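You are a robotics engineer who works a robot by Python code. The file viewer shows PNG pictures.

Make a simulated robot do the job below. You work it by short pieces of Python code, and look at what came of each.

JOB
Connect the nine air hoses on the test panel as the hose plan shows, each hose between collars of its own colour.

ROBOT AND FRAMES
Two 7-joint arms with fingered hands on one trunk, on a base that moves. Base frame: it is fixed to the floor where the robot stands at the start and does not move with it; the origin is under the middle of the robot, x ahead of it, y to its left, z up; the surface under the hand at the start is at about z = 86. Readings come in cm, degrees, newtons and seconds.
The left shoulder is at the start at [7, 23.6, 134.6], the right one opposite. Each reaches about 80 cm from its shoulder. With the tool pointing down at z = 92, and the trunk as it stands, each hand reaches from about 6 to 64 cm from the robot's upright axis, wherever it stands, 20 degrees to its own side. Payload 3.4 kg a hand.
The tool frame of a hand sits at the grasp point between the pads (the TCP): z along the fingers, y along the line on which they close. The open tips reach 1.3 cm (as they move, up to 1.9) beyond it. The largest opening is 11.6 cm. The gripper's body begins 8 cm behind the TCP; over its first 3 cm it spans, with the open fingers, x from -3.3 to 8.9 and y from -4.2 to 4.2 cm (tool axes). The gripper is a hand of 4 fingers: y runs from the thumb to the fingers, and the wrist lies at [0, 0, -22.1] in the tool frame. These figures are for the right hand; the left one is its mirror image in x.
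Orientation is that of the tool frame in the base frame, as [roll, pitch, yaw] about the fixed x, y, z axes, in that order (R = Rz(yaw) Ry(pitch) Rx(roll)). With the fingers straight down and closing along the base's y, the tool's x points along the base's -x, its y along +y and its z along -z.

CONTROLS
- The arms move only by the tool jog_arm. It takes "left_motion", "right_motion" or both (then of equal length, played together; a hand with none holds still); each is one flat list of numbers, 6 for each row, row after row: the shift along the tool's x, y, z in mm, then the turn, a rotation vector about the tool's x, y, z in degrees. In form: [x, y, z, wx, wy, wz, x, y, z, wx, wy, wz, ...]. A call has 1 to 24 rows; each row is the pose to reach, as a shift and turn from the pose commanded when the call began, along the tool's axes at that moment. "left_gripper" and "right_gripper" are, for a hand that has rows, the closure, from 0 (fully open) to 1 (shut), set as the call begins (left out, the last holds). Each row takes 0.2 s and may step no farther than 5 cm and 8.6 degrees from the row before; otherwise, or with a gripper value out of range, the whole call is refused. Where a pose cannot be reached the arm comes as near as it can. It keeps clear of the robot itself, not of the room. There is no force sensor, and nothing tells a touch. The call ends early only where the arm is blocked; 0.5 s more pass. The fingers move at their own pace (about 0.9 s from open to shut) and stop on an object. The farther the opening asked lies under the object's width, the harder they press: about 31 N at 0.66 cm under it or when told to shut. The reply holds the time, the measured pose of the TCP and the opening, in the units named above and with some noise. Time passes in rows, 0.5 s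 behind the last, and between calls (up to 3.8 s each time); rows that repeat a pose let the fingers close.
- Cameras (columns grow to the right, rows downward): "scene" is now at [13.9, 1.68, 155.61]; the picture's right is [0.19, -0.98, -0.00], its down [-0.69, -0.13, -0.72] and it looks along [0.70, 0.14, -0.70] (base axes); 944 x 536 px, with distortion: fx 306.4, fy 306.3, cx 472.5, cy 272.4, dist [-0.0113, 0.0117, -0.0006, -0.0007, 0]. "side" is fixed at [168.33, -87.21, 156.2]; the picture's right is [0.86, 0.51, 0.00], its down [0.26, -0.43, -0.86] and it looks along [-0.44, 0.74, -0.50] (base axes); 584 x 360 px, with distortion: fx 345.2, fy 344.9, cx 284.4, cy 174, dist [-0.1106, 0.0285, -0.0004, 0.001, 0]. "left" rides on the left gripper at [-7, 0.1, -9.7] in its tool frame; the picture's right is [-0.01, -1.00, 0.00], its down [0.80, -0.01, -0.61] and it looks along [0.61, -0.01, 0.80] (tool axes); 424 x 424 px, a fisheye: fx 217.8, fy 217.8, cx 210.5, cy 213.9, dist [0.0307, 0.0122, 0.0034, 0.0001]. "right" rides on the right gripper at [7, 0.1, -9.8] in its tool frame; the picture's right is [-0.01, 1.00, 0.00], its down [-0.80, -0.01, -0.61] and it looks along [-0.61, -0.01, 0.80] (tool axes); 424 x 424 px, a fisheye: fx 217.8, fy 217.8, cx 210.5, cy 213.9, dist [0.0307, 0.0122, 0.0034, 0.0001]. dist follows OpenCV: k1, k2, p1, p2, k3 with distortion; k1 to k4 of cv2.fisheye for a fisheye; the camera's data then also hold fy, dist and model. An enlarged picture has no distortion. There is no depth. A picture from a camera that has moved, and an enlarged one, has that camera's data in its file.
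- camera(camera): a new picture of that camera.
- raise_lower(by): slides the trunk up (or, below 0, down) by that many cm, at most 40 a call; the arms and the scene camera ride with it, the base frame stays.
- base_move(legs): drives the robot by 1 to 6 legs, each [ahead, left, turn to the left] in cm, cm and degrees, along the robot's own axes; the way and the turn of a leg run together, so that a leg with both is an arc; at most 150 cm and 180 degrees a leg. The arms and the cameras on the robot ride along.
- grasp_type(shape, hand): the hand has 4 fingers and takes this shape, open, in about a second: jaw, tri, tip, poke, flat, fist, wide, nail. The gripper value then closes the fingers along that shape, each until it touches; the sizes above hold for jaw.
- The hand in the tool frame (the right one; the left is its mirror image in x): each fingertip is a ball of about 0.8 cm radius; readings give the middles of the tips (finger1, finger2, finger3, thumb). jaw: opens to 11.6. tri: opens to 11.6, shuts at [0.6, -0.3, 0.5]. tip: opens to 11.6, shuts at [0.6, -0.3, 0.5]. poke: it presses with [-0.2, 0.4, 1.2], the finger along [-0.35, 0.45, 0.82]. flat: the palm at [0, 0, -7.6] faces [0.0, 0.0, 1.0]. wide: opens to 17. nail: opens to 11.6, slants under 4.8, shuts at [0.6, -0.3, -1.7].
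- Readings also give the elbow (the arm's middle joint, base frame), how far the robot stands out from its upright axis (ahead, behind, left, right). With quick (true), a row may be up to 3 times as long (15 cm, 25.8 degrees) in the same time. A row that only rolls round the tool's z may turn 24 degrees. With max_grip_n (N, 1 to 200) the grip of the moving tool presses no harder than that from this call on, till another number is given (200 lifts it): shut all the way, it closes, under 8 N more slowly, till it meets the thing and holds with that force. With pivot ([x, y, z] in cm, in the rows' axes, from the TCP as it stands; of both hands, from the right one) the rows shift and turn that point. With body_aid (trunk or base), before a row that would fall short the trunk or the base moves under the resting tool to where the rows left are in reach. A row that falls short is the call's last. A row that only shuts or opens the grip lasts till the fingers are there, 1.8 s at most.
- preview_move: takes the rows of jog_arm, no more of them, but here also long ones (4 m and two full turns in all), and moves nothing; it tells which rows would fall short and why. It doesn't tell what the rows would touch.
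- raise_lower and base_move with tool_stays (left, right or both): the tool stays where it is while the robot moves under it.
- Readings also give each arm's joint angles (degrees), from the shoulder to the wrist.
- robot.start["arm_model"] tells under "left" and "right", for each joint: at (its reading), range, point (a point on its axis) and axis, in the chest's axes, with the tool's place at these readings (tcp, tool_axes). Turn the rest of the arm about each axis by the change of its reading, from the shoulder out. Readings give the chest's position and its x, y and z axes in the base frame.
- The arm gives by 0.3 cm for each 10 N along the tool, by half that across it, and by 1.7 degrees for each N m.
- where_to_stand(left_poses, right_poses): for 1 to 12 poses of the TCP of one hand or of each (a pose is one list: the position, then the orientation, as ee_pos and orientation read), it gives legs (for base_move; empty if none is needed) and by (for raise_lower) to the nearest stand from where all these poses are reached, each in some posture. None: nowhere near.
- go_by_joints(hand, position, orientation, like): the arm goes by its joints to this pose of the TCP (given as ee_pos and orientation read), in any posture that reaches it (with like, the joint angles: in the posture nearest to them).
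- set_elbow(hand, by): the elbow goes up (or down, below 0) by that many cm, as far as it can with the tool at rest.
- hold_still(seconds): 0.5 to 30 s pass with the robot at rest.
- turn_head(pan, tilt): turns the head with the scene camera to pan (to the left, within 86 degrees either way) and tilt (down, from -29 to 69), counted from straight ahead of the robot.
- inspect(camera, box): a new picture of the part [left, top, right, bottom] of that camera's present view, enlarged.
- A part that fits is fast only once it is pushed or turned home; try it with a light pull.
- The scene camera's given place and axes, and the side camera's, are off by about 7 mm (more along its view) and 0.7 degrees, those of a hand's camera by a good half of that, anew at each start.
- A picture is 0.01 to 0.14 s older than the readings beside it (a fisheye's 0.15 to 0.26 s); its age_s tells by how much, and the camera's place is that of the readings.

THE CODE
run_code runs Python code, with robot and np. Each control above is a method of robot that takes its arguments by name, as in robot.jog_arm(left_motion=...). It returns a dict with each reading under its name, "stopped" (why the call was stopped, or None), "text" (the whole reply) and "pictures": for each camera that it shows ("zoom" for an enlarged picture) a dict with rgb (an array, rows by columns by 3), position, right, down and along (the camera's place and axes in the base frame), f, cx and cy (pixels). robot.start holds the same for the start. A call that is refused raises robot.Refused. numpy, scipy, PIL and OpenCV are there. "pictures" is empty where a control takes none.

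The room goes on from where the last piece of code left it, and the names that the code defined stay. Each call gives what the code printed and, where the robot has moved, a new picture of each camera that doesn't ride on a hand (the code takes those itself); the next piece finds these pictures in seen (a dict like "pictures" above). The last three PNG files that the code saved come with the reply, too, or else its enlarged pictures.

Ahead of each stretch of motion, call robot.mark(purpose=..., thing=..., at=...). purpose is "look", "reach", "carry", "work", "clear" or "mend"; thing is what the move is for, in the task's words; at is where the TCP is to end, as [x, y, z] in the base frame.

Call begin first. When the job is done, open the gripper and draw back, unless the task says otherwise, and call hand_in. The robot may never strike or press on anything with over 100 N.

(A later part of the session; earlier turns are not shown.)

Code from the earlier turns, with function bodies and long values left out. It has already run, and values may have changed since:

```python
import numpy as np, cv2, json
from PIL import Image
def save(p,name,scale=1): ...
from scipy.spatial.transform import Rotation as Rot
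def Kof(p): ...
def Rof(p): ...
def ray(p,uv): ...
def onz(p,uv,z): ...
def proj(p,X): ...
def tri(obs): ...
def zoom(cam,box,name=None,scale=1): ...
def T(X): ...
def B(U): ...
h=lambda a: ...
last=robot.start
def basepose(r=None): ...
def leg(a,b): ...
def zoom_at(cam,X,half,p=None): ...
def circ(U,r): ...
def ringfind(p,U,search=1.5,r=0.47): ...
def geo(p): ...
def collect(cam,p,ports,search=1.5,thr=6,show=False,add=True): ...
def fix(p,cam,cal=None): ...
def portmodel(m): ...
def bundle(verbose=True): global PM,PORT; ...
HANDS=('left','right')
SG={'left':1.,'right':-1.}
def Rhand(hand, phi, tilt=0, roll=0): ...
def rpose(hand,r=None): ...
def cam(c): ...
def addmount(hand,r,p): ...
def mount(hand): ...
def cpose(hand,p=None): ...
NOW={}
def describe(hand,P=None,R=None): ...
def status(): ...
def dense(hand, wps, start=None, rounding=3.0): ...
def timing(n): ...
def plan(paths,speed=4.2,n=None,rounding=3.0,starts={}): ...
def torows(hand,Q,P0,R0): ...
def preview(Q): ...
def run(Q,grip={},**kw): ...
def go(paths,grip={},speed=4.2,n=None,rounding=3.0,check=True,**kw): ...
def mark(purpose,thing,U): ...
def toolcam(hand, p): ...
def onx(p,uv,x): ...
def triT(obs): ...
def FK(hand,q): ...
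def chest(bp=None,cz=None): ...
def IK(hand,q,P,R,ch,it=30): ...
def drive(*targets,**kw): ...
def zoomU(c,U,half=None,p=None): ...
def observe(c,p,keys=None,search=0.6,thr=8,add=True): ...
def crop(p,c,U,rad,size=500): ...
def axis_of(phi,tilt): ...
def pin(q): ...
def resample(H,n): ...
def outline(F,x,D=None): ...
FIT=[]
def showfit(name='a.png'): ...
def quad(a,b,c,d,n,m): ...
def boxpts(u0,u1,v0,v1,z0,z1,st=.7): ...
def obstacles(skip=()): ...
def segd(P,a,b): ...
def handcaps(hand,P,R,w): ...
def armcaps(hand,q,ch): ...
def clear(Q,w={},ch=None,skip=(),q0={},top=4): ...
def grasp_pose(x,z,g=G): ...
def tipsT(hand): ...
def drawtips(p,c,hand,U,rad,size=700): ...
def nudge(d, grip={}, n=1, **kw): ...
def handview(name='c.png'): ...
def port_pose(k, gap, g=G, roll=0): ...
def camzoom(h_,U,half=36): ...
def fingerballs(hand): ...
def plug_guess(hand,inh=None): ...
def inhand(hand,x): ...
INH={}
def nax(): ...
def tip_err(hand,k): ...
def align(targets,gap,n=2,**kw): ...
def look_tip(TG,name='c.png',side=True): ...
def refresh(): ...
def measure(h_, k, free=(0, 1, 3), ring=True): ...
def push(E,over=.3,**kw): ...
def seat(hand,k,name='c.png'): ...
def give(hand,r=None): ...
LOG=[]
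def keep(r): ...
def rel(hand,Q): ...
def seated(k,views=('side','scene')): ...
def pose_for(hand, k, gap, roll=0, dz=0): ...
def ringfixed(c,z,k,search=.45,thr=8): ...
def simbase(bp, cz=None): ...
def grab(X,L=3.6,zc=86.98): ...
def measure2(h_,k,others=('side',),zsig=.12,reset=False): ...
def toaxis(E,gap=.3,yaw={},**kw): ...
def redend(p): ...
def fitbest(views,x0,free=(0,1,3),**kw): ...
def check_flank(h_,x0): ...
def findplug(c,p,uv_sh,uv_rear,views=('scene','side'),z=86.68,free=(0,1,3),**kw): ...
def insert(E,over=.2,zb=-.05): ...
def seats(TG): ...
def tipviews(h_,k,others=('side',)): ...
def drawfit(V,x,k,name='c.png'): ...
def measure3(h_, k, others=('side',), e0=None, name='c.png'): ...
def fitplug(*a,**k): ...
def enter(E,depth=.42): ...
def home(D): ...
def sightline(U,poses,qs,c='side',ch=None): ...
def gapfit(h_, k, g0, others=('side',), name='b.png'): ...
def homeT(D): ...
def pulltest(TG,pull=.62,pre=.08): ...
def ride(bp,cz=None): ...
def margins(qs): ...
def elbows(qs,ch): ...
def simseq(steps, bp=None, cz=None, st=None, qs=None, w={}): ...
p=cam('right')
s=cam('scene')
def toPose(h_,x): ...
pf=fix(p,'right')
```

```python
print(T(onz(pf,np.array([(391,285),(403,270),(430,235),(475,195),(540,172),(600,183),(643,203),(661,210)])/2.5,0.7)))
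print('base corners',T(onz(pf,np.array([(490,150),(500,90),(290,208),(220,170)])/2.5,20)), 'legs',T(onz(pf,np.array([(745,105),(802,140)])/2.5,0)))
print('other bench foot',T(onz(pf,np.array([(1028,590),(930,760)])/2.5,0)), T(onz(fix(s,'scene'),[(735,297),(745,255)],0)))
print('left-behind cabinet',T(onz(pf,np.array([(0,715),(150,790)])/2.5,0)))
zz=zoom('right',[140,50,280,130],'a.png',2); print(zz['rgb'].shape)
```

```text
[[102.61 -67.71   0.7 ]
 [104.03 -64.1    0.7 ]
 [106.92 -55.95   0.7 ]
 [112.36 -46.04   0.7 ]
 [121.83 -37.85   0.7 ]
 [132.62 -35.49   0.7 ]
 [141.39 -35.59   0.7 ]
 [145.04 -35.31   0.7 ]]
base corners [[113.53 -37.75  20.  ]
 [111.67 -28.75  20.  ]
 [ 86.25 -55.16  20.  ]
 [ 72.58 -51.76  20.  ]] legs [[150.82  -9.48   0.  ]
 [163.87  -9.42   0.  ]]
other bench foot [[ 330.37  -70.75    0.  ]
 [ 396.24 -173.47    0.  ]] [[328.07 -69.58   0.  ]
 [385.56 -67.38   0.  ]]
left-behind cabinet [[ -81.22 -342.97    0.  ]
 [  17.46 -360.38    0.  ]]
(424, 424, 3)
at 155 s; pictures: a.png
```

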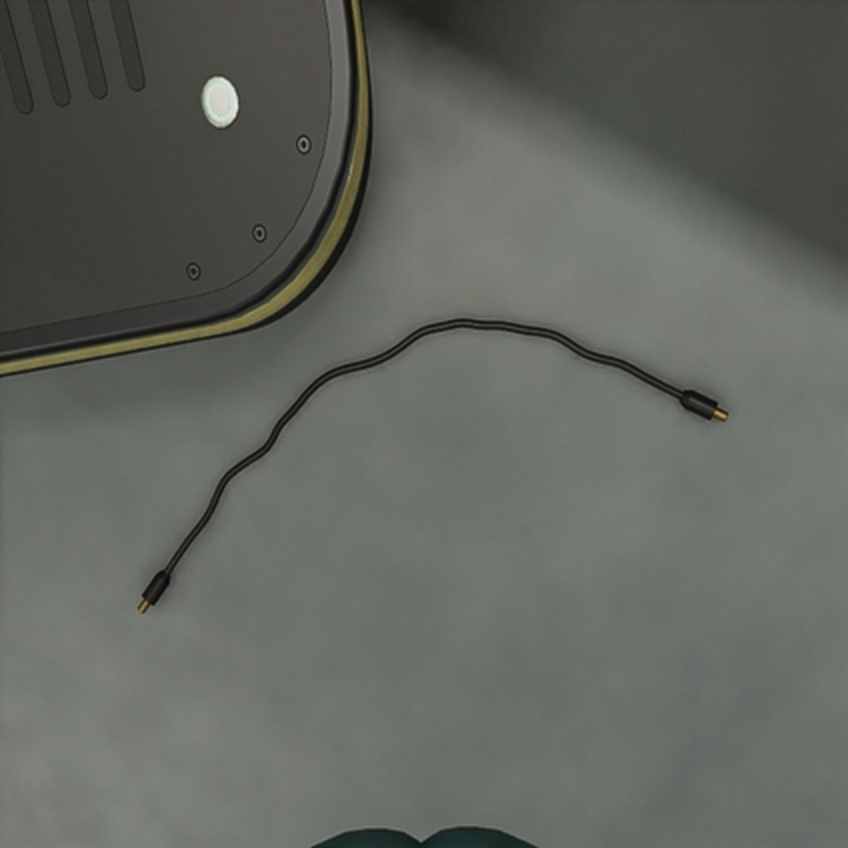

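```python
def relU(bp,a,l): 
    c,s=np.cos(np.radians(bp[2])),np.sin(np.radians(bp[2])); return np.array([bp[0]+a*c-l*s,bp[1]+a*s+l*c])
bp=basepose()
mark('mend','black hose on the floor',(104.3,-63.2,1.5))
P={'left':[(116.2,6.4,92,91),np.r_[relU(bp,43,20),105,90]],'right':[np.r_[relU(bp,38,-12),103,289]]}
Q=plan(P); clear(Q)
r=go(P,grip={'right':.77}); print(r['stopped']); status()
r=drive((74,-38,25),(66,-62,350-360)); print(r['stopped']); status()
```

```text
left/fore/sign 10.5@0; left/elbow/sign 11.3@0; left/upper/sign 12.8@0; both// 15.2@7; left/link/sign 17.3@7; left/tip/sign 17.5@7 | n 8
{"left joints allow a turn about the tool's z of": [200.0, -150.0], "right joints allow a turn about the tool's z of": [90.0, -260.0]}
None
left [114.13   8.22 104.94  90.44  -0.14   0.01] w 2.68 elb [ 86.07  19.38 133.61] q [61.2, 51.8, -83.9, 107.9, 67.9, -79.6, 27.8]
right [125.86 -21.84 102.84 289.     0.09  -0.05] w 2.85 elb [131.66 -49.88 136.21] q [75.1, 40.1, -106.6, 112.3, 68.3, -70.9, 88.4]
base [ 86.87 -30.4   29.7 ] chest z 142.59 t 157.1
None
left [111.97 -48.49 104.92  50.43  -0.17   0.06] w 2.68 elb [ 97.85 -22.36 133.69] q [61.2, 51.7, -84.0, 107.9, 67.8, -79.6, 27.3]
right [101.99 -79.14 102.74 249.48   0.12  -0.12] w 2.85 elb [  88.34 -104.34  136.26] q [75.0, 40.1, -106.6, 112.3, 68.3, -70.9, 88.4]
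base [ 66.64 -61.14  -9.5 ] chest z 142.46 t 160.9
at 161 s; pictures: scene, side
```

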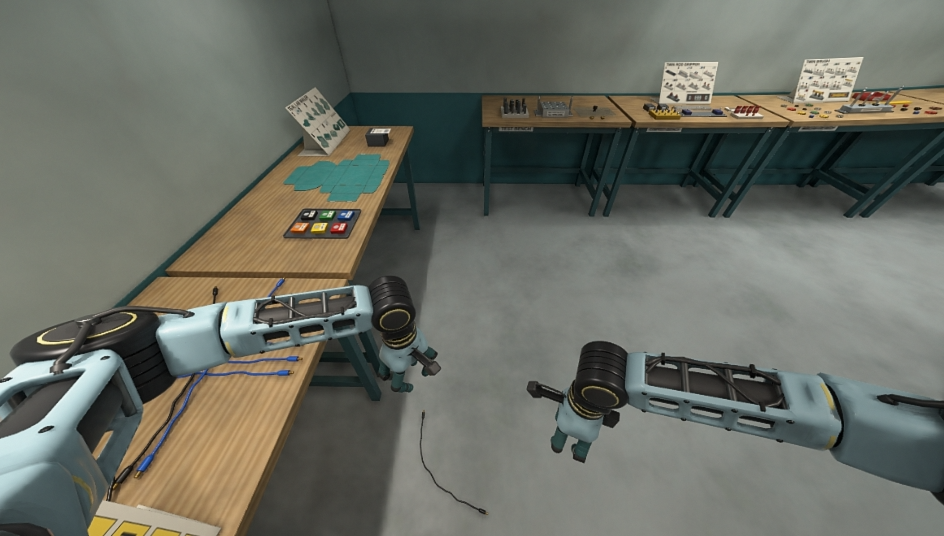

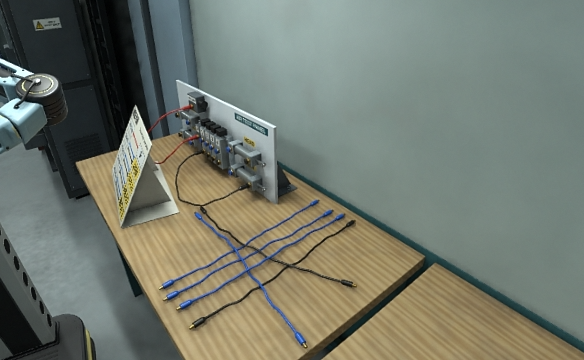

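```python
print(last['stands out'])
r=keep(robot.set_elbow(hand='left',by=-12)); refresh(); status(); print(last['stands out'],r['stopped'])
s=cam('scene'); sf=fix(s,'scene')
print('edge',T(onz(sf,[(327,340),(285,440),(250,525)],86.05)))
def findfloor(c,p,sh,rear,views=('scene',)): return findplug(c,p,sh,rear,views=views,z=0.65)
zB=zoom('scene',[440,480,520,526],'b.png',1)
```

```text
[49.0, 26.3, 50.1, 45.7]
left [111.83 -48.68 104.84  50.5   -0.3    0.06] w 2.68 elb [ 91.13 -26.91 121.72] q [22.3, 34.3, -34.9, 107.9, 41.9, -104.1, 10.2]
right [101.82 -79.16 102.79 249.52   0.09  -0.07] w 2.85 elb [  88.34 -104.34  136.26] q [75.1, 40.1, -106.6, 112.2, 68.3, -70.9, 88.4]
base [ 66.64 -61.14  -9.5 ] chest z 142.5 t 162.4
[49.0, 26.3, 45.2, 45.9] None
edge [[131.73 -17.6   86.05]
 [104.39 -17.62  86.05]
 [ 89.17 -17.91  86.05]]
at 162 s; pictures: scene, side, b.png
```

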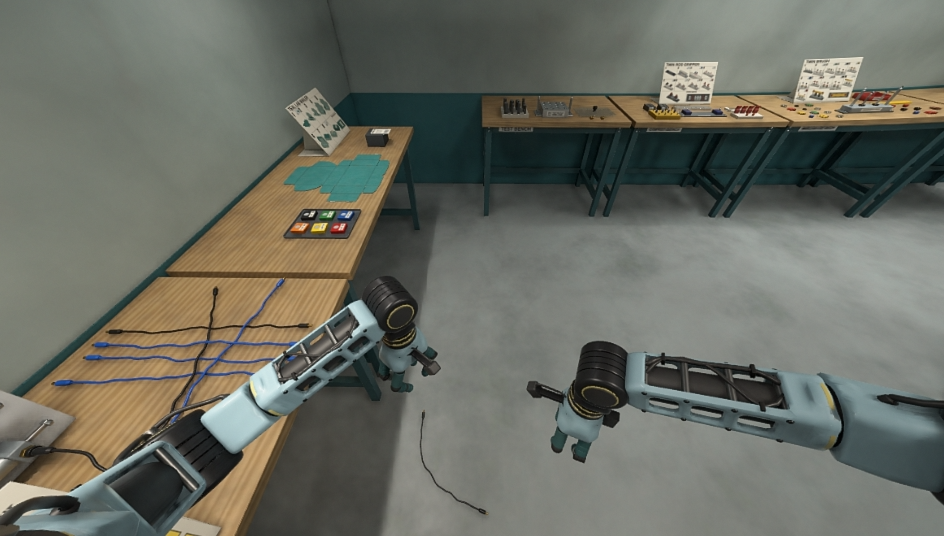

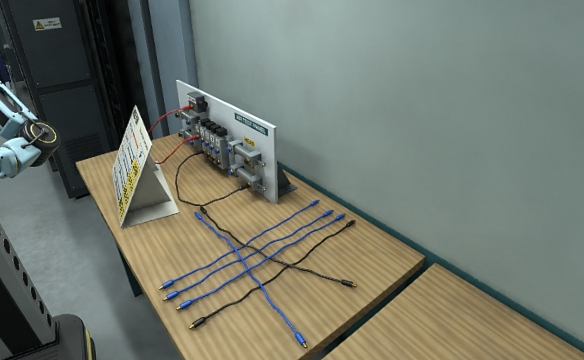

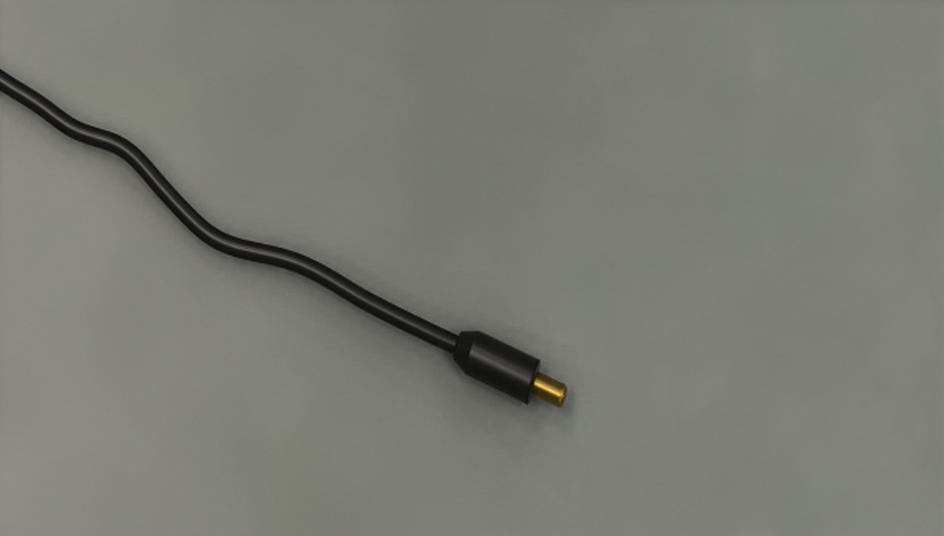

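```python
for by in (-40,-40,-7):
    r=keep(robot.raise_lower(by=by)); print(r['stopped'],r['chest position'])
    if r['stopped']: break
refresh(); status()
s=cam('scene'); save(s,'scene.png',1.5)
zB=zoomU('scene',np.array([103.2,-66.4,.65])); save(zB,'b.png',1)
```

```text
None [42.0, -80.28, 102.62]
None [41.94, -80.19, 62.55]
None [41.89, -80.19, 55.58]
left [111.76 -48.59  17.98  50.45  -0.13  -0.02] w 2.68 elb [ 90.6  -27.    34.76] q [22.5, 34.1, -34.7, 107.8, 41.7, -104.4, 10.0]
right [101.81 -79.14  15.87 249.49   0.07  -0.05] w 2.85 elb [  88.43 -104.53   48.84] q [75.4, 40.0, -106.6, 112.1, 68.6, -70.9, 88.2]
base [ 66.64 -61.14  -9.5 ] chest z 55.58 t 174.5
at 174 s; pictures: scene, side, scene.png, b.png
```

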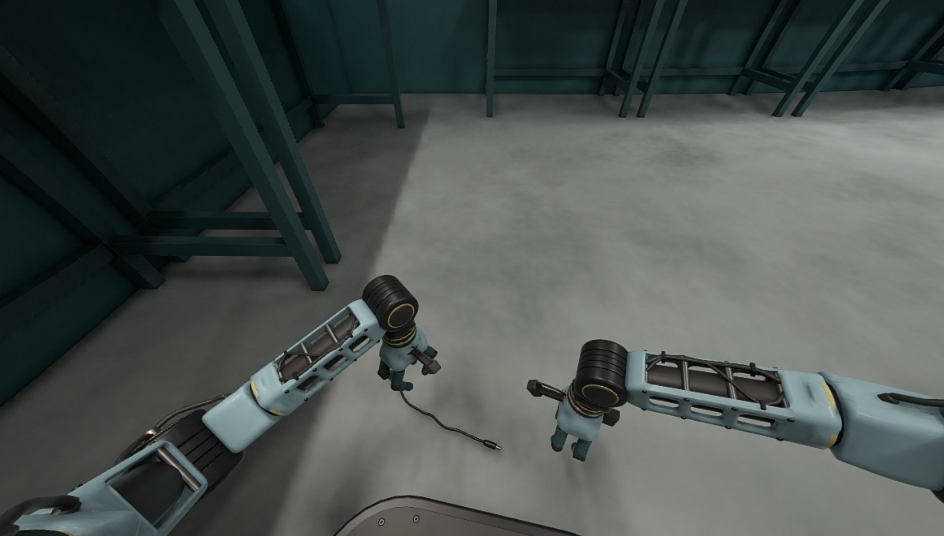

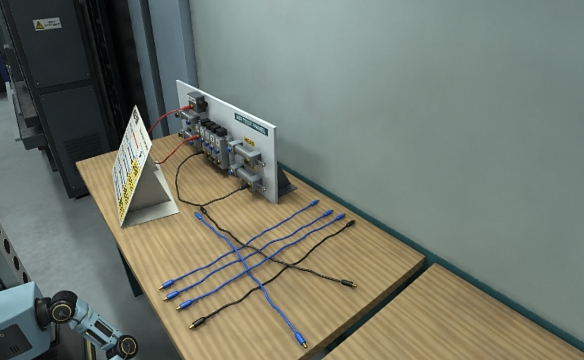

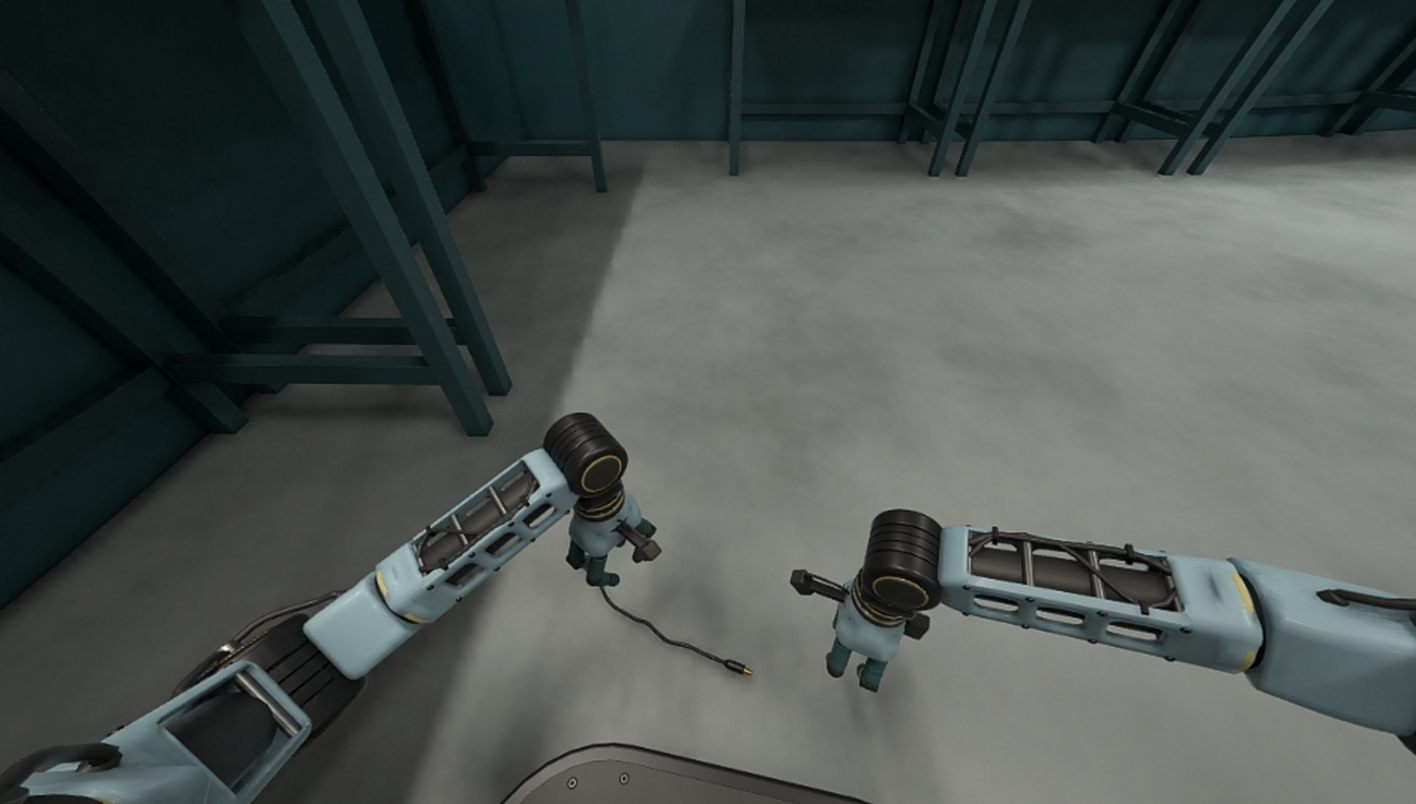

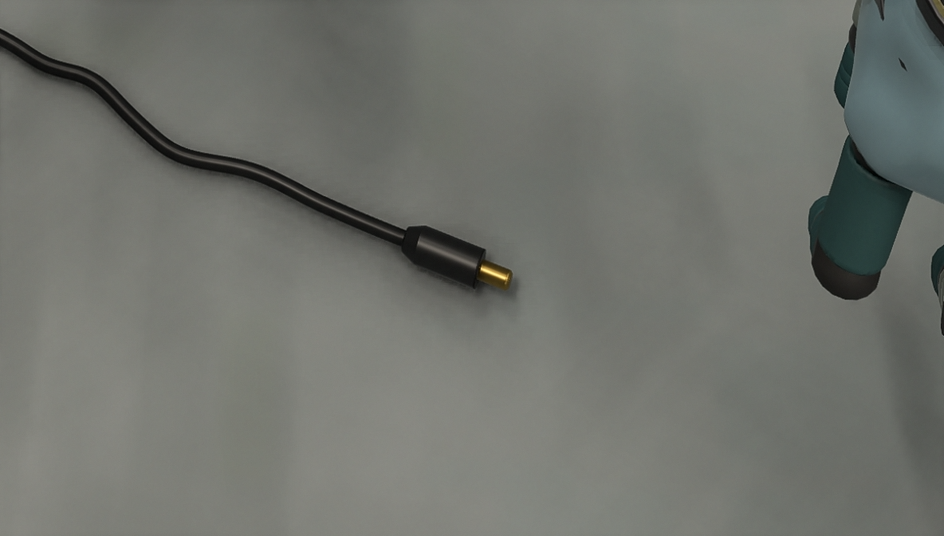

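```python
FIT.clear()
xB=findfloor('scene',zB,(481,269),(404,240),views=('scene',)); showfit('a.png')
g=grasp_pose(xB,1.6,1.7); print(g)
P={'right':[np.r_[g[:2],7,g[3]],g],'left':[(119,-44,16,50)]}
Q=plan(P); clear(Q); print(preview(Q))
r=go(P); print(r['stopped']); status()
```

```text
[103.19 -66.7    0.65 250.72   0.  ] 0.55
[104.38 -63.3    1.6  250.72]
both// 9.1@5; left/upper/sign 36.6@0; left/elbow/sign 45.9@7; left/fore/sign 48.2@7; left/wrist/sign 58.0@0; left/flange/sign 61.8@0 | n 8
every row is in reach
left fingertips at the last pose, as now bent (base frame): [[96.3, -85.1, 15.4], [99.6, -83.1, 15.4], [97.4, -79.4, 15.4], [94.1, -81.3, 15.5]]
right fingertips at the last pose, as now bent (base frame): [[79.2, -95.2, 1.0], [76.9, -98.2, 1.0], [73.5, -95.4, 1.1], [75.9, -92.4, 1.1]]
{"left joints allow a turn about the tool's z of": [180.0, -210.0], "right joints allow a turn about the tool's z of": [90.0, -260.0]}
None
left [119.18 -44.05  15.84  49.86  -0.08  -0.19] w 2.68 elb [ 93.54 -27.33  36.25] q [29.7, 33.8, -33.6, 88.7, 43.0, -97.1, -3.6]
right [104.36 -63.42   1.4  250.84   0.09   0.19] w 2.83 elb [ 91.78 -86.29  39.17] q [55.4, -0.4, -108.4, 63.7, 62.8, -61.3, 86.6]
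base [ 66.64 -61.14  -9.5 ] chest z 55.53 t 177.4
at 177 s; pictures: scene, side, a.png
```

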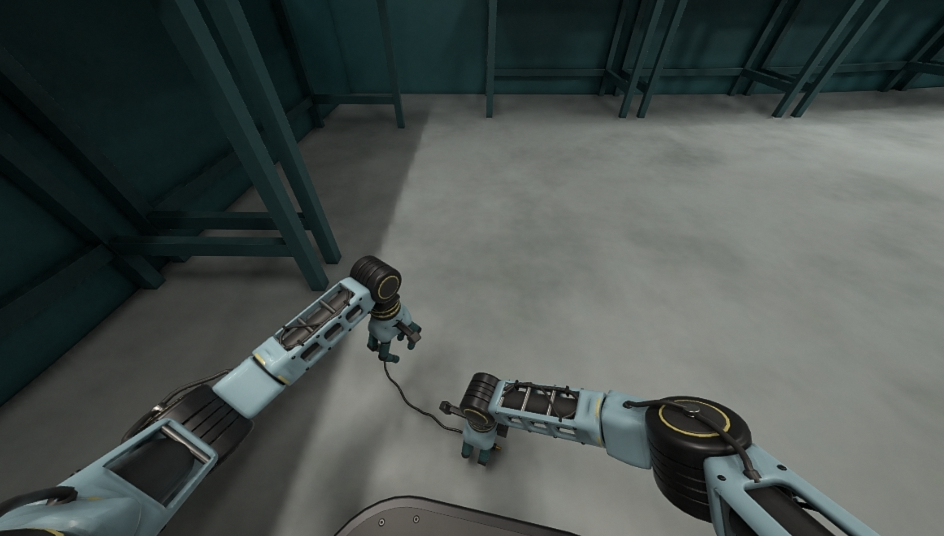

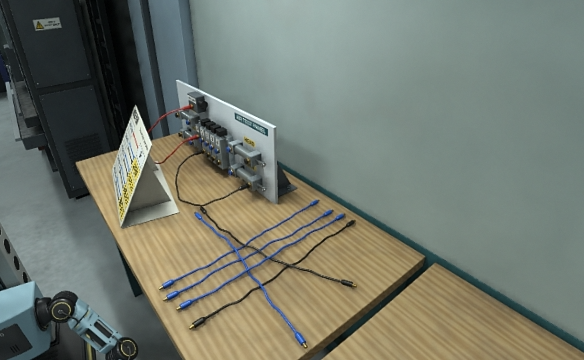

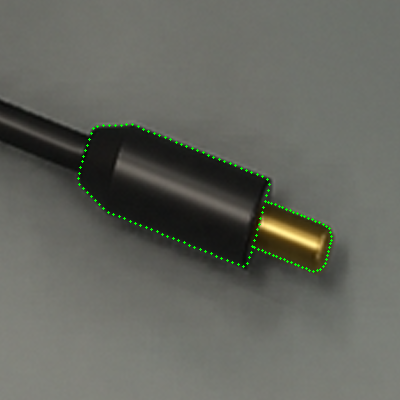

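```python
refresh(); FIT.clear(); xr=check_flank('right',xB); showfit('a.png'); status()
def grab(X,L=3.6,zc=86.98):
    d={}
    for h_,x in X.items():
        P,R=NOW[h_+'c']; a=axis_of(x[3],0); tgt=x[:3]-L*a-R[:,1]*.12; dy=(x[3]-describe(h_)[3]+180)%360-180
        sh=np.r_[(tgt-P)[:2],0]; dz=zc-NOW[h_][0][2]; dy=np.clip(dy,-8,8)
        d[h_]=[np.r_[sh+[0,0,min(0,zc+.47-NOW[h_][0][2])],0,0,dy]]+[np.r_[sh+[0,0,dz],0,0,dy]]*3
    nudge(d,grip={h_:.94 for h_ in X},max_grip_n=15)
    for h_ in X:
        print(h_,describe(h_),last[h_+'_fingertips'],last[h_+'_width']); INH[h_]=(np.array([SG[h_]*3.65,.12,.75]),np.array([SG[h_],0,0]))
```

```text
right plug [102.93 -67.     0.65 248.21   0.  ] 0.34 in hand [-3.9  -0.19  0.81] yaw -2.6
left [119.18 -44.05  15.84  49.86  -0.08  -0.19] w 2.68 elb [ 93.54 -27.33  36.25] q [29.7, 33.8, -33.6, 88.7, 43.0, -97.1, -3.6]
right [104.36 -63.42   1.4  250.84   0.09   0.19] w 2.83 elb [ 91.78 -86.29  39.17] q [55.4, -0.4, -108.4, 63.7, 62.8, -61.3, 86.6]
base [ 66.64 -61.14  -9.5 ] chest z 55.53 t 177.4
at 177 s; pictures: a.png
```

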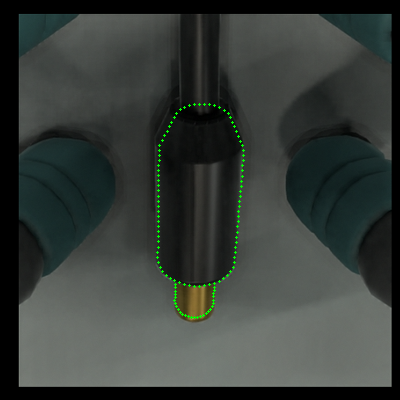

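```python
P_,R_=NOW['rightc']; xr=np.r_[P_+R_@[-3.92,.08,.8],250.8,0]
grab({'right':xr},zc=0.93); print('chest',last['chest position'])
bp=basepose(); e=relU(bp,33,-38); print(e)
mark('mend','black hose: draw its other plug nearer',np.r_[e,7])
P={'right':[(104.0,-64.3,3.5,251),np.r_[e,7,255]]}
Q=plan(P); clear(Q); print(preview(Q))
r=go(P,grip={'right':1},speed=3.8,max_grip_n=20); print(r['stopped']); status(); print(last['right_fingertips'])
```

```text
right [104.23 -63.48   1.32 250.78   0.29   0.04] [[1.85, 0.93, 0.31], [-1.85, 1.12, 0.28], [-1.92, -1.31, 0.34], [1.88, -0.98, 0.36]] 1.04
chest [41.8, -80.12, 55.54]
[  92.92 -104.07]
both// 11.0@0; right/upper/sign 76.2@12; right/wrist/sign 76.6@0; right/fore/sign 77.2@0; right/flange/sign 80.4@0; right/elbow/sign 81.6@0 | n 13
every row is in reach
right fingertips at the last pose, as now bent (base frame): [[53.4, -128.7, 6.2], [51.4, -132.0, 6.2], [49.4, -130.6, 6.1], [51.9, -127.6, 6.2]]
{"right joints allow a turn about the tool's z of": [130.0, -220.0]}
None
left [119.24 -44.04  15.9   49.86  -0.01  -0.15] w 2.68 elb [ 93.54 -27.33  36.25] q [29.8, 33.7, -33.7, 88.6, 43.0, -97.2, -3.5]
right [  92.88 -104.38    6.34  254.83   -0.35    0.26] w 0.95 elb [  73.7  -112.26   51.03] q [70.4, 75.0, -120.3, 103.4, 68.2, -43.9, 44.5]
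base [ 66.64 -61.14  -9.5 ] chest z 55.58 t 182.0
[[1.89, 0.87, 0.3], [-1.85, 1.12, 0.28], [-1.86, -1.21, 0.33], [1.88, -0.98, 0.36]]
at 182 s; pictures: scene, side
```

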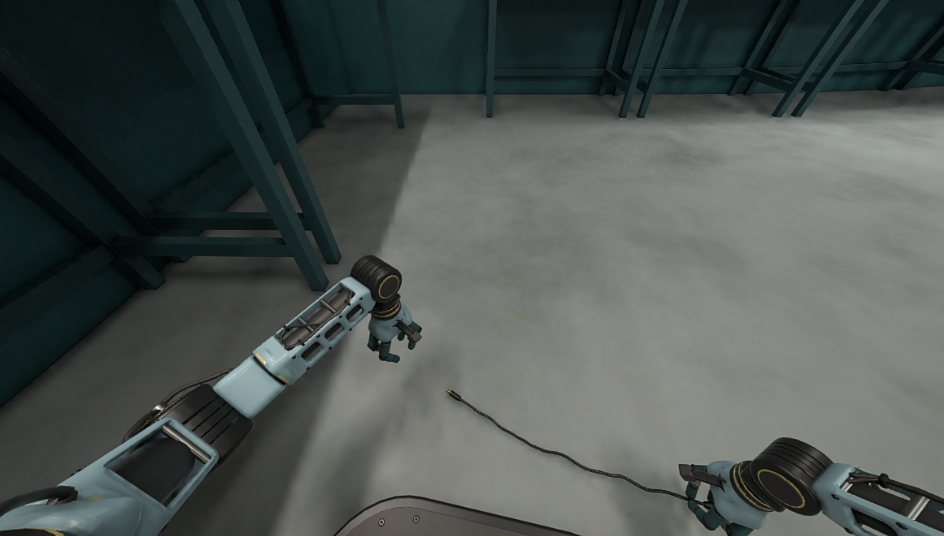

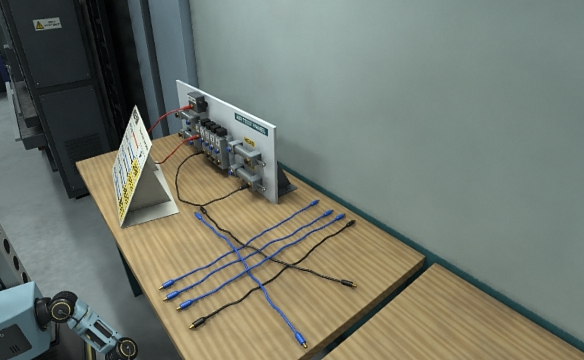

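```python
s=cam('scene'); FIT.clear()
xA=findplug('scene',s,(451,393),(461,400),views=('scene',),z=.75); showfit('a.png')
g=grasp_pose(xA,1.7,1.8); print(g)
P={'left':[np.r_[g[:2],7,g[3]],g]}
Q=plan(P); clear(Q); print(preview(Q))
r=go(P); print(r['stopped']); status()
```

```text
[115.43 -55.64   0.75  57.21   0.  ] 0.56
[113.42 -58.75   1.7   57.21]
both// 32.5@5; left/upper/sign 36.6@5; left/elbow/sign 46.5@0; left/fore/sign 48.8@0; left/wrist/sign 61.0@0; left/flange/sign 64.8@0 | n 8
every row is in reach
left fingertips at the last pose, as now bent (base frame): [[86.2, -97.0, 1.2], [89.2, -94.6, 1.2], [86.6, -91.2, 1.2], [83.5, -93.5, 1.3]]
{"left joints allow a turn about the tool's z of": [200.0, -140.0]}
None
left [113.21 -58.87   1.69  57.15  -0.14   0.37] w 2.68 elb [ 92.07 -38.81  32.44] q [27.1, 9.7, -46.8, 65.0, 26.4, -79.4, 13.1]
right [  92.86 -104.37    6.31  254.81   -0.24    0.25] w 0.95 elb [  73.7  -112.26   51.03] q [70.4, 75.0, -120.3, 103.4, 68.1, -43.9, 44.7]
base [ 66.64 -61.14  -9.5 ] chest z 55.58 t 184.2
at 184 s; pictures: scene, side, a.png
```

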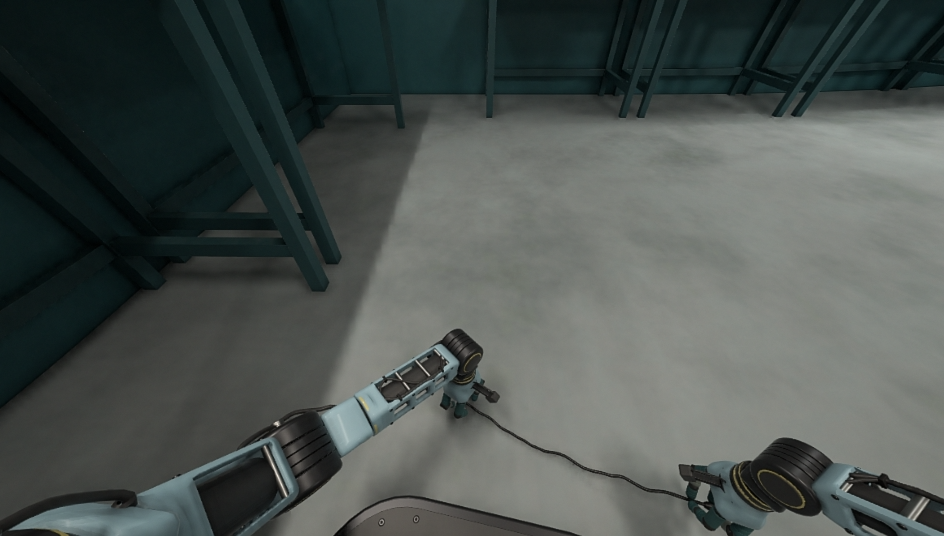

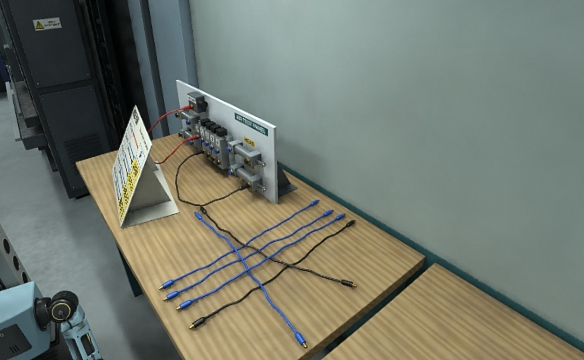

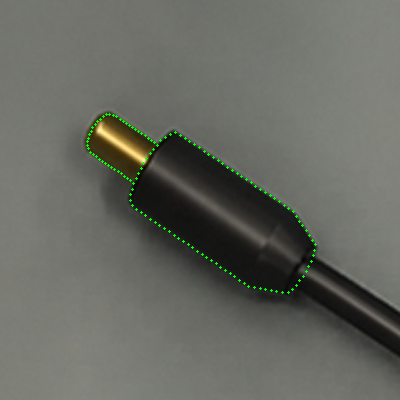

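```python
refresh(); FIT.clear(); xl=check_flank('left',xA)
def inhandfit(h_,reset=True):
    P,R=NOW[h_+'c']; s,a=(np.array([SG[h_]*3.65,.1,.75]),np.array([SG[h_],0,0])) if reset else INH[h_]; a=R@a
    x0=np.r_[P+R@s,np.degrees(np.arctan2(a[1],a[0])),np.degrees(np.arcsin(a[2]))]
    x,sc=fitbest([(h_,zoomU(h_,x0[:3]-a,46))],x0,occl=fingerballs(h_))
    print(h_,'in hand',R.T@(x[:3]-P),'yaw %.1f'%((x[3]-describe(h_)[3]+180)%360-180),sc)
inhandfit('right'); showfit('a.png')
```

```text
left plug [115.34 -55.74   0.75  57.94   0.  ] 0.46 in hand [3.8  0.21 0.98] yaw 0.8
right in hand [-3.67 -0.16  0.75] yaw 0.5 0.35
at 184 s; pictures: a.png
```

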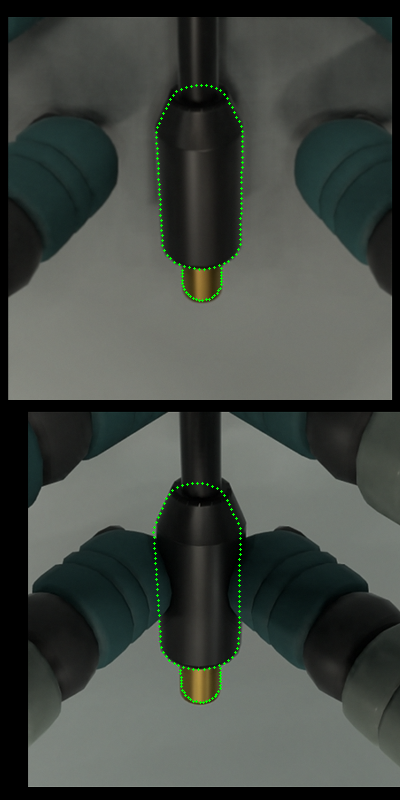

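```python
bp=basepose()
P={'left':[(113.1,-59.4,4,58),np.r_[relU(bp,42,8),36,60]],'right':[(93.5,-103,8,255),np.r_[relU(bp,34,-38.5),36,262]]}
Q=plan(P); qs=clear(Q); print(margins(qs),elbows(qs,chest())); print(preview(Q)); print('span',np.round(np.linalg.norm(Q['left'][:,:3]-Q['right'][:,:3],axis=1),1), np.linalg.norm(NOW['left'][0]-NOW['right'][0]))
grab({'left':xl},zc=1.03)
mark('carry','black hose for valve 4 to BOLT',(43.8,21,93))
r=go(P,grip={'left':1},max_grip_n=20); print(r['stopped']); status(); print(last['left_fingertips'],last['right_fingertips'],last['stands out'])
```

```text
both// 29.5@10; left/upper/sign 36.6@10; left/elbow/sign 40.6@10; left/fore/sign 42.9@10; left/wrist/sign 53.9@10; left/flange/sign 57.0@10 | n 11
{'left': ([65, 26, -58, 108, 73, -115, 51], 'min 0@j6'), 'right': ([100, 97, -95, 127, 92, -95, 28], 'min 17@j4')} {'left': array([102., -33.,  46.]), 'right': array([  65., -113.,   55.])}
every row is in reach
left fingertips at the last pose, as now bent (base frame): [[82.2, -96.9, 35.5], [85.0, -94.3, 35.5], [82.2, -91.0, 35.5], [79.3, -93.5, 35.6]]
right fingertips at the last pose, as now bent (base frame): [[54.0, -129.2, 35.9], [52.5, -132.7, 35.9], [50.5, -131.6, 35.8], [52.5, -128.4, 35.9]]
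span [48.8 47.9 47.8 47.7 47.6 47.5 47.4 47.3 47.2 47.2 47.2] 50.057599377075164
left [113.35 -58.66   1.36  58.34   0.57   0.57] [[-1.89, 1.02, 0.34], [1.94, 0.88, 0.32], [1.93, -1.58, 0.51], [-1.95, -0.93, 0.33]] 1.0
{"left joints allow a turn about the tool's z of": [220.0, -120.0], "right joints allow a turn about the tool's z of": [140.0, -200.0]}
None
left [109.58 -59.8   35.71  59.46  -0.35  -0.43] w 0.91 elb [102.59 -32.55  45.73] q [63.2, 27.1, -56.5, 109.4, 72.1, -115.3, 50.3]
right [  93.86 -104.83   36.    261.89   -0.33   -0.16] w 0.95 elb [  64.42 -112.43   55.27] q [103.0, 97.3, -96.8, 126.6, 92.6, -95.8, 27.9]
base [ 66.64 -61.14  -9.5 ] chest z 55.57 t 188.3
[[-1.89, 1.02, 0.34], [1.94, 0.88, 0.32], [1.88, -1.34, 0.45], [-1.95, -0.93, 0.33]] [[1.89, 0.87, 0.3], [-1.85, 1.12, 0.28], [-1.86, -1.21, 0.33], [1.88, -0.98, 0.36]] [48.0, 26.3, 40.9, 57.5]
at 188 s; pictures: scene, side
```

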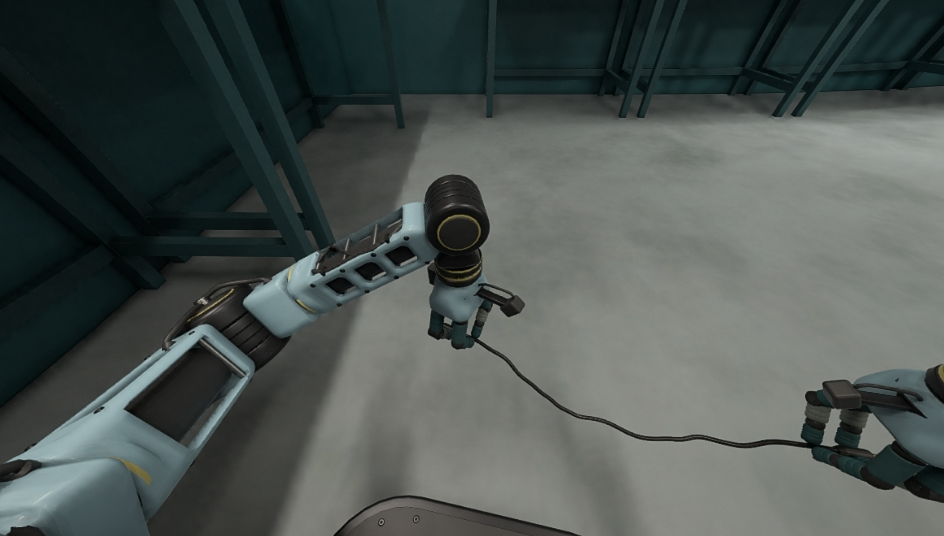

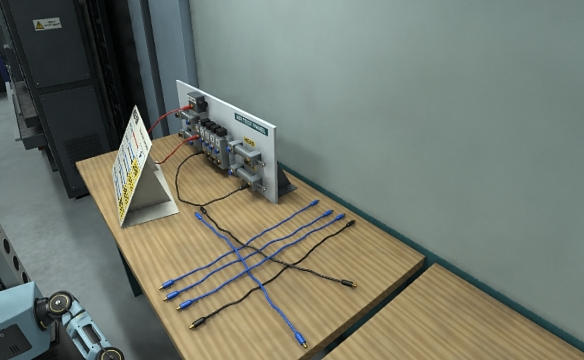

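```python
refresh(); FIT.clear(); inhandfit('left'); inhandfit('right'); showfit('a.png')
for by in (40,40,7.2):
    r=keep(robot.raise_lower(by=by)); print(r['stopped'],r['chest position'])
    if r['stopped']: break
refresh(); status(); print(last['left_fingertips'],last['right_fingertips'])
```

```text
left in hand [ 3.46 -0.09  0.75] yaw 2.8 0.41
right in hand [-3.58 -0.12  0.75] yaw 0.3 0.38
None [41.94, -80.34, 95.45]
None [41.91, -80.4, 135.74]
None [41.96, -80.39, 142.85]
left [109.72 -59.89 122.81  59.51  -0.26  -0.33] w 0.37 elb [102.27 -32.69 132.49] q [62.9, 27.2, -56.6, 109.6, 72.0, -115.3, 50.4]
right [  93.97 -105.04  123.12  261.83   -0.26   -0.2 ] w 0.95 elb [  64.14 -112.45  142.16] q [102.9, 97.4, -97.1, 126.6, 92.3, -95.5, 27.9]
base [ 66.64 -61.14  -9.5 ] chest z 142.85 t 200.9
[[-1.93, 1.05, 0.39], [1.89, 1.1, 0.51], [1.92, -1.15, 0.45], [-1.94, -0.86, 0.42]] [[1.89, 0.87, 0.3], [-1.85, 1.12, 0.28], [-1.88, -1.15, 0.37], [1.88, -0.98, 0.36]]
at 201 s; pictures: scene, side, a.png
```

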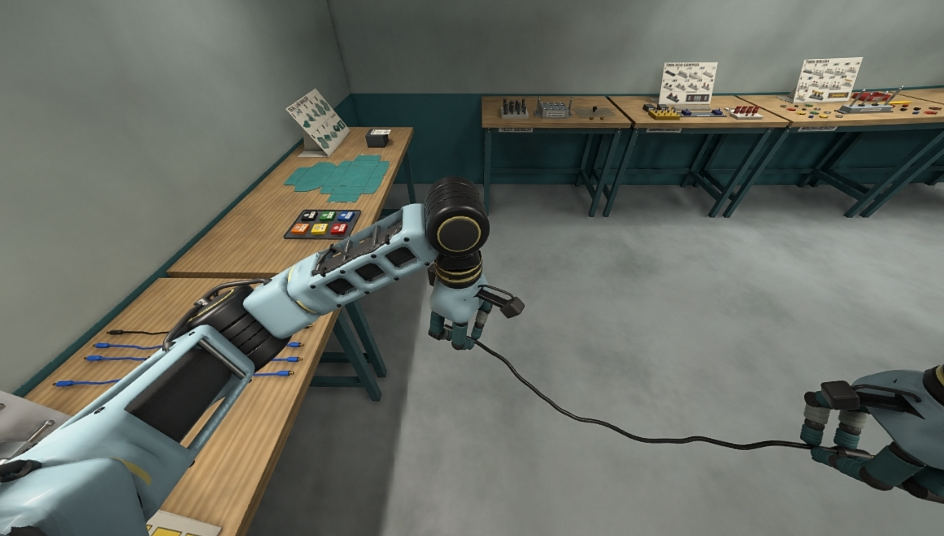

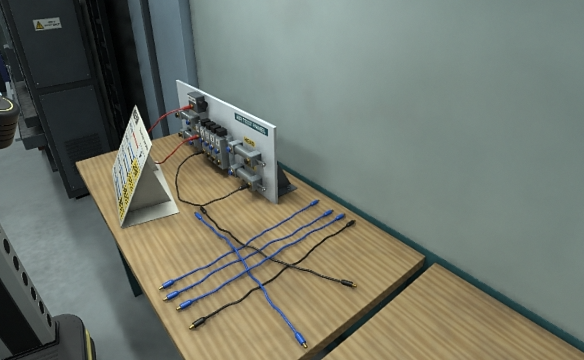

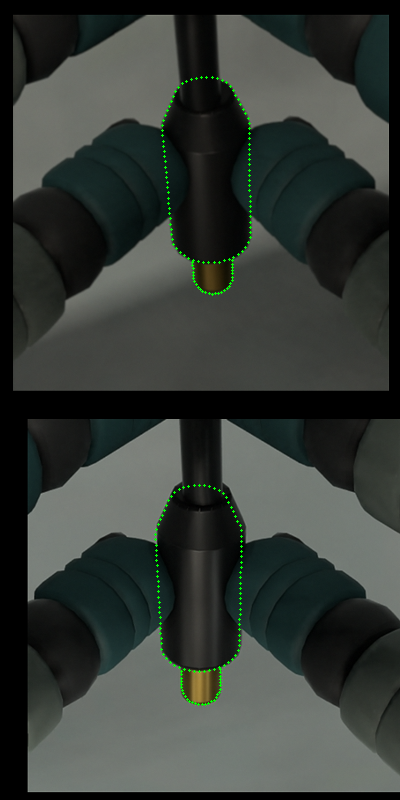

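```python
refresh(); FIT.clear(); inhandfit('left'); inhandfit('right'); showfit('a.png')
for r in LOG[-5:]: print(r['time_s'],r['left_width'],r['left_fingertips'])
P_,R_=NOW['left']
z=zoomU('scene',P_+R_@[1.5,0,.5]); save(z,'b.png',1)
```

```text
left in hand [3.73 0.16 0.75] yaw -2.8 0.17
right in hand [-3.46 -0.1   0.75] yaw -0.3 0.4
185.5 1.0 [[-1.89, 1.02, 0.34], [1.94, 0.88, 0.32], [1.93, -1.58, 0.51], [-1.95, -0.93, 0.33]]
188.3 0.91 [[-1.89, 1.02, 0.34], [1.94, 0.88, 0.32], [1.88, -1.34, 0.45], [-1.95, -0.93, 0.33]]
194.0 0.8 [[-1.89, 1.02, 0.34], [1.99, 1.09, 0.44], [1.96, -1.32, 0.46], [-1.93, -0.88, 0.36]]
199.5 0.37 [[-1.93, 1.05, 0.39], [1.89, 1.1, 0.51], [1.92, -1.15, 0.45], [-1.94, -0.86, 0.42]]
200.9 0.37 [[-1.93, 1.05, 0.39], [1.89, 1.1, 0.51], [1.92, -1.15, 0.45], [-1.94, -0.86, 0.42]]
at 201 s; pictures: a.png, b.png
```

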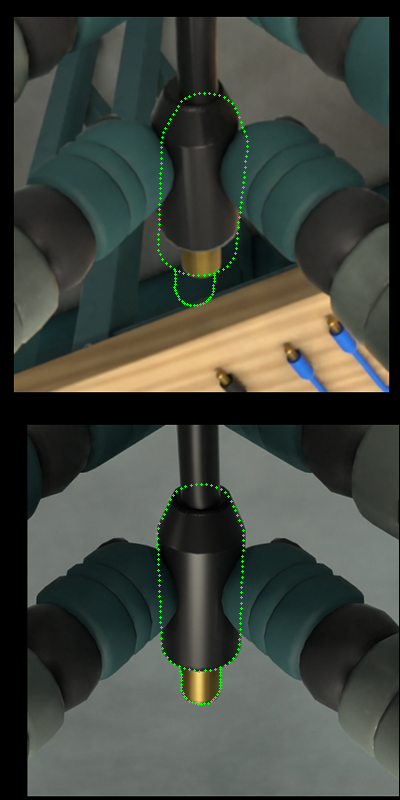

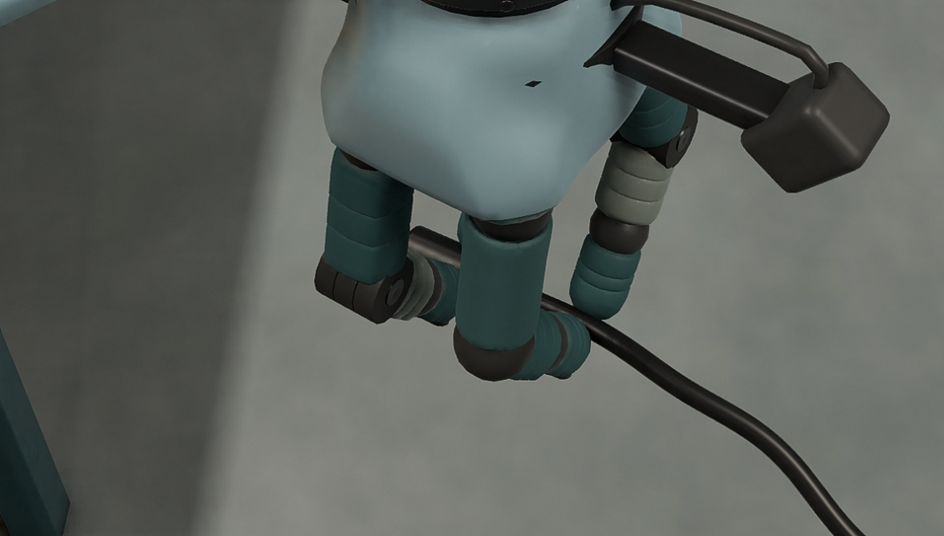

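```python
refresh(); ims=[]
for h_ in HANDS:
    P_,R_=NOW[h_+'c']; U=P_+R_@[SG[h_]*2.2,0,.75]
    v=crop(zoomU(h_,U,46),h_,U,3,600); ims.append(np.clip((v['rgb']/255.)**.6*255,0,255).astype(np.uint8))
Image.fromarray(np.hstack(ims)).save('a.png')
r=robot.camera(camera='left'); print(r['text'][:600])
```

```text
taken
at 201 s; pictures: a.png
```

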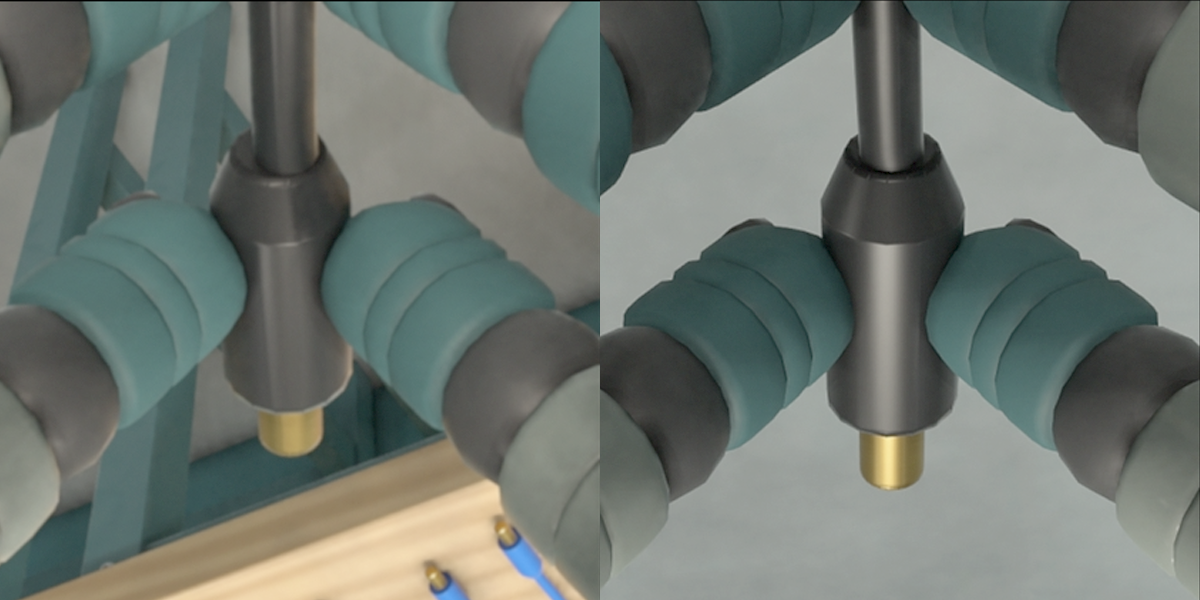

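```python
r=drive((64,-24,90)); print(r['stopped']); status(); print(last['left_fingertips'],last['right_fingertips'])
save(cam('scene'),'scene.png',1.7); save(cam('side'),'side.png',2.5)
```

```text
{'cut short': 'leg 1'}
None
left [ 59.3   19.95 122.94 155.6   -0.24  -0.32] w 0.0 elb [ 33.08   9.78 132.55] q [63.0, 27.1, -56.5, 109.6, 72.1, -115.4, 50.4]
right [105.85   8.94 123.22 358.01  -0.32  -0.19] w 0.94 elb [116.3  -19.79 142.19] q [103.0, 97.4, -96.9, 126.7, 92.5, -95.8, 27.9]
base [ 65.13 -22.52  86.3 ] chest z 142.8 t 207.8
[[-1.87, 1.13, 0.51], [1.89, 0.68, 0.36], [1.9, -0.6, 0.42], [-1.91, -0.8, 0.48]] [[1.89, 0.87, 0.3], [-1.85, 1.12, 0.28], [-1.88, -1.15, 0.37], [1.88, -0.98, 0.36]]
at 208 s; pictures: scene, side, scene.png, side.png
```

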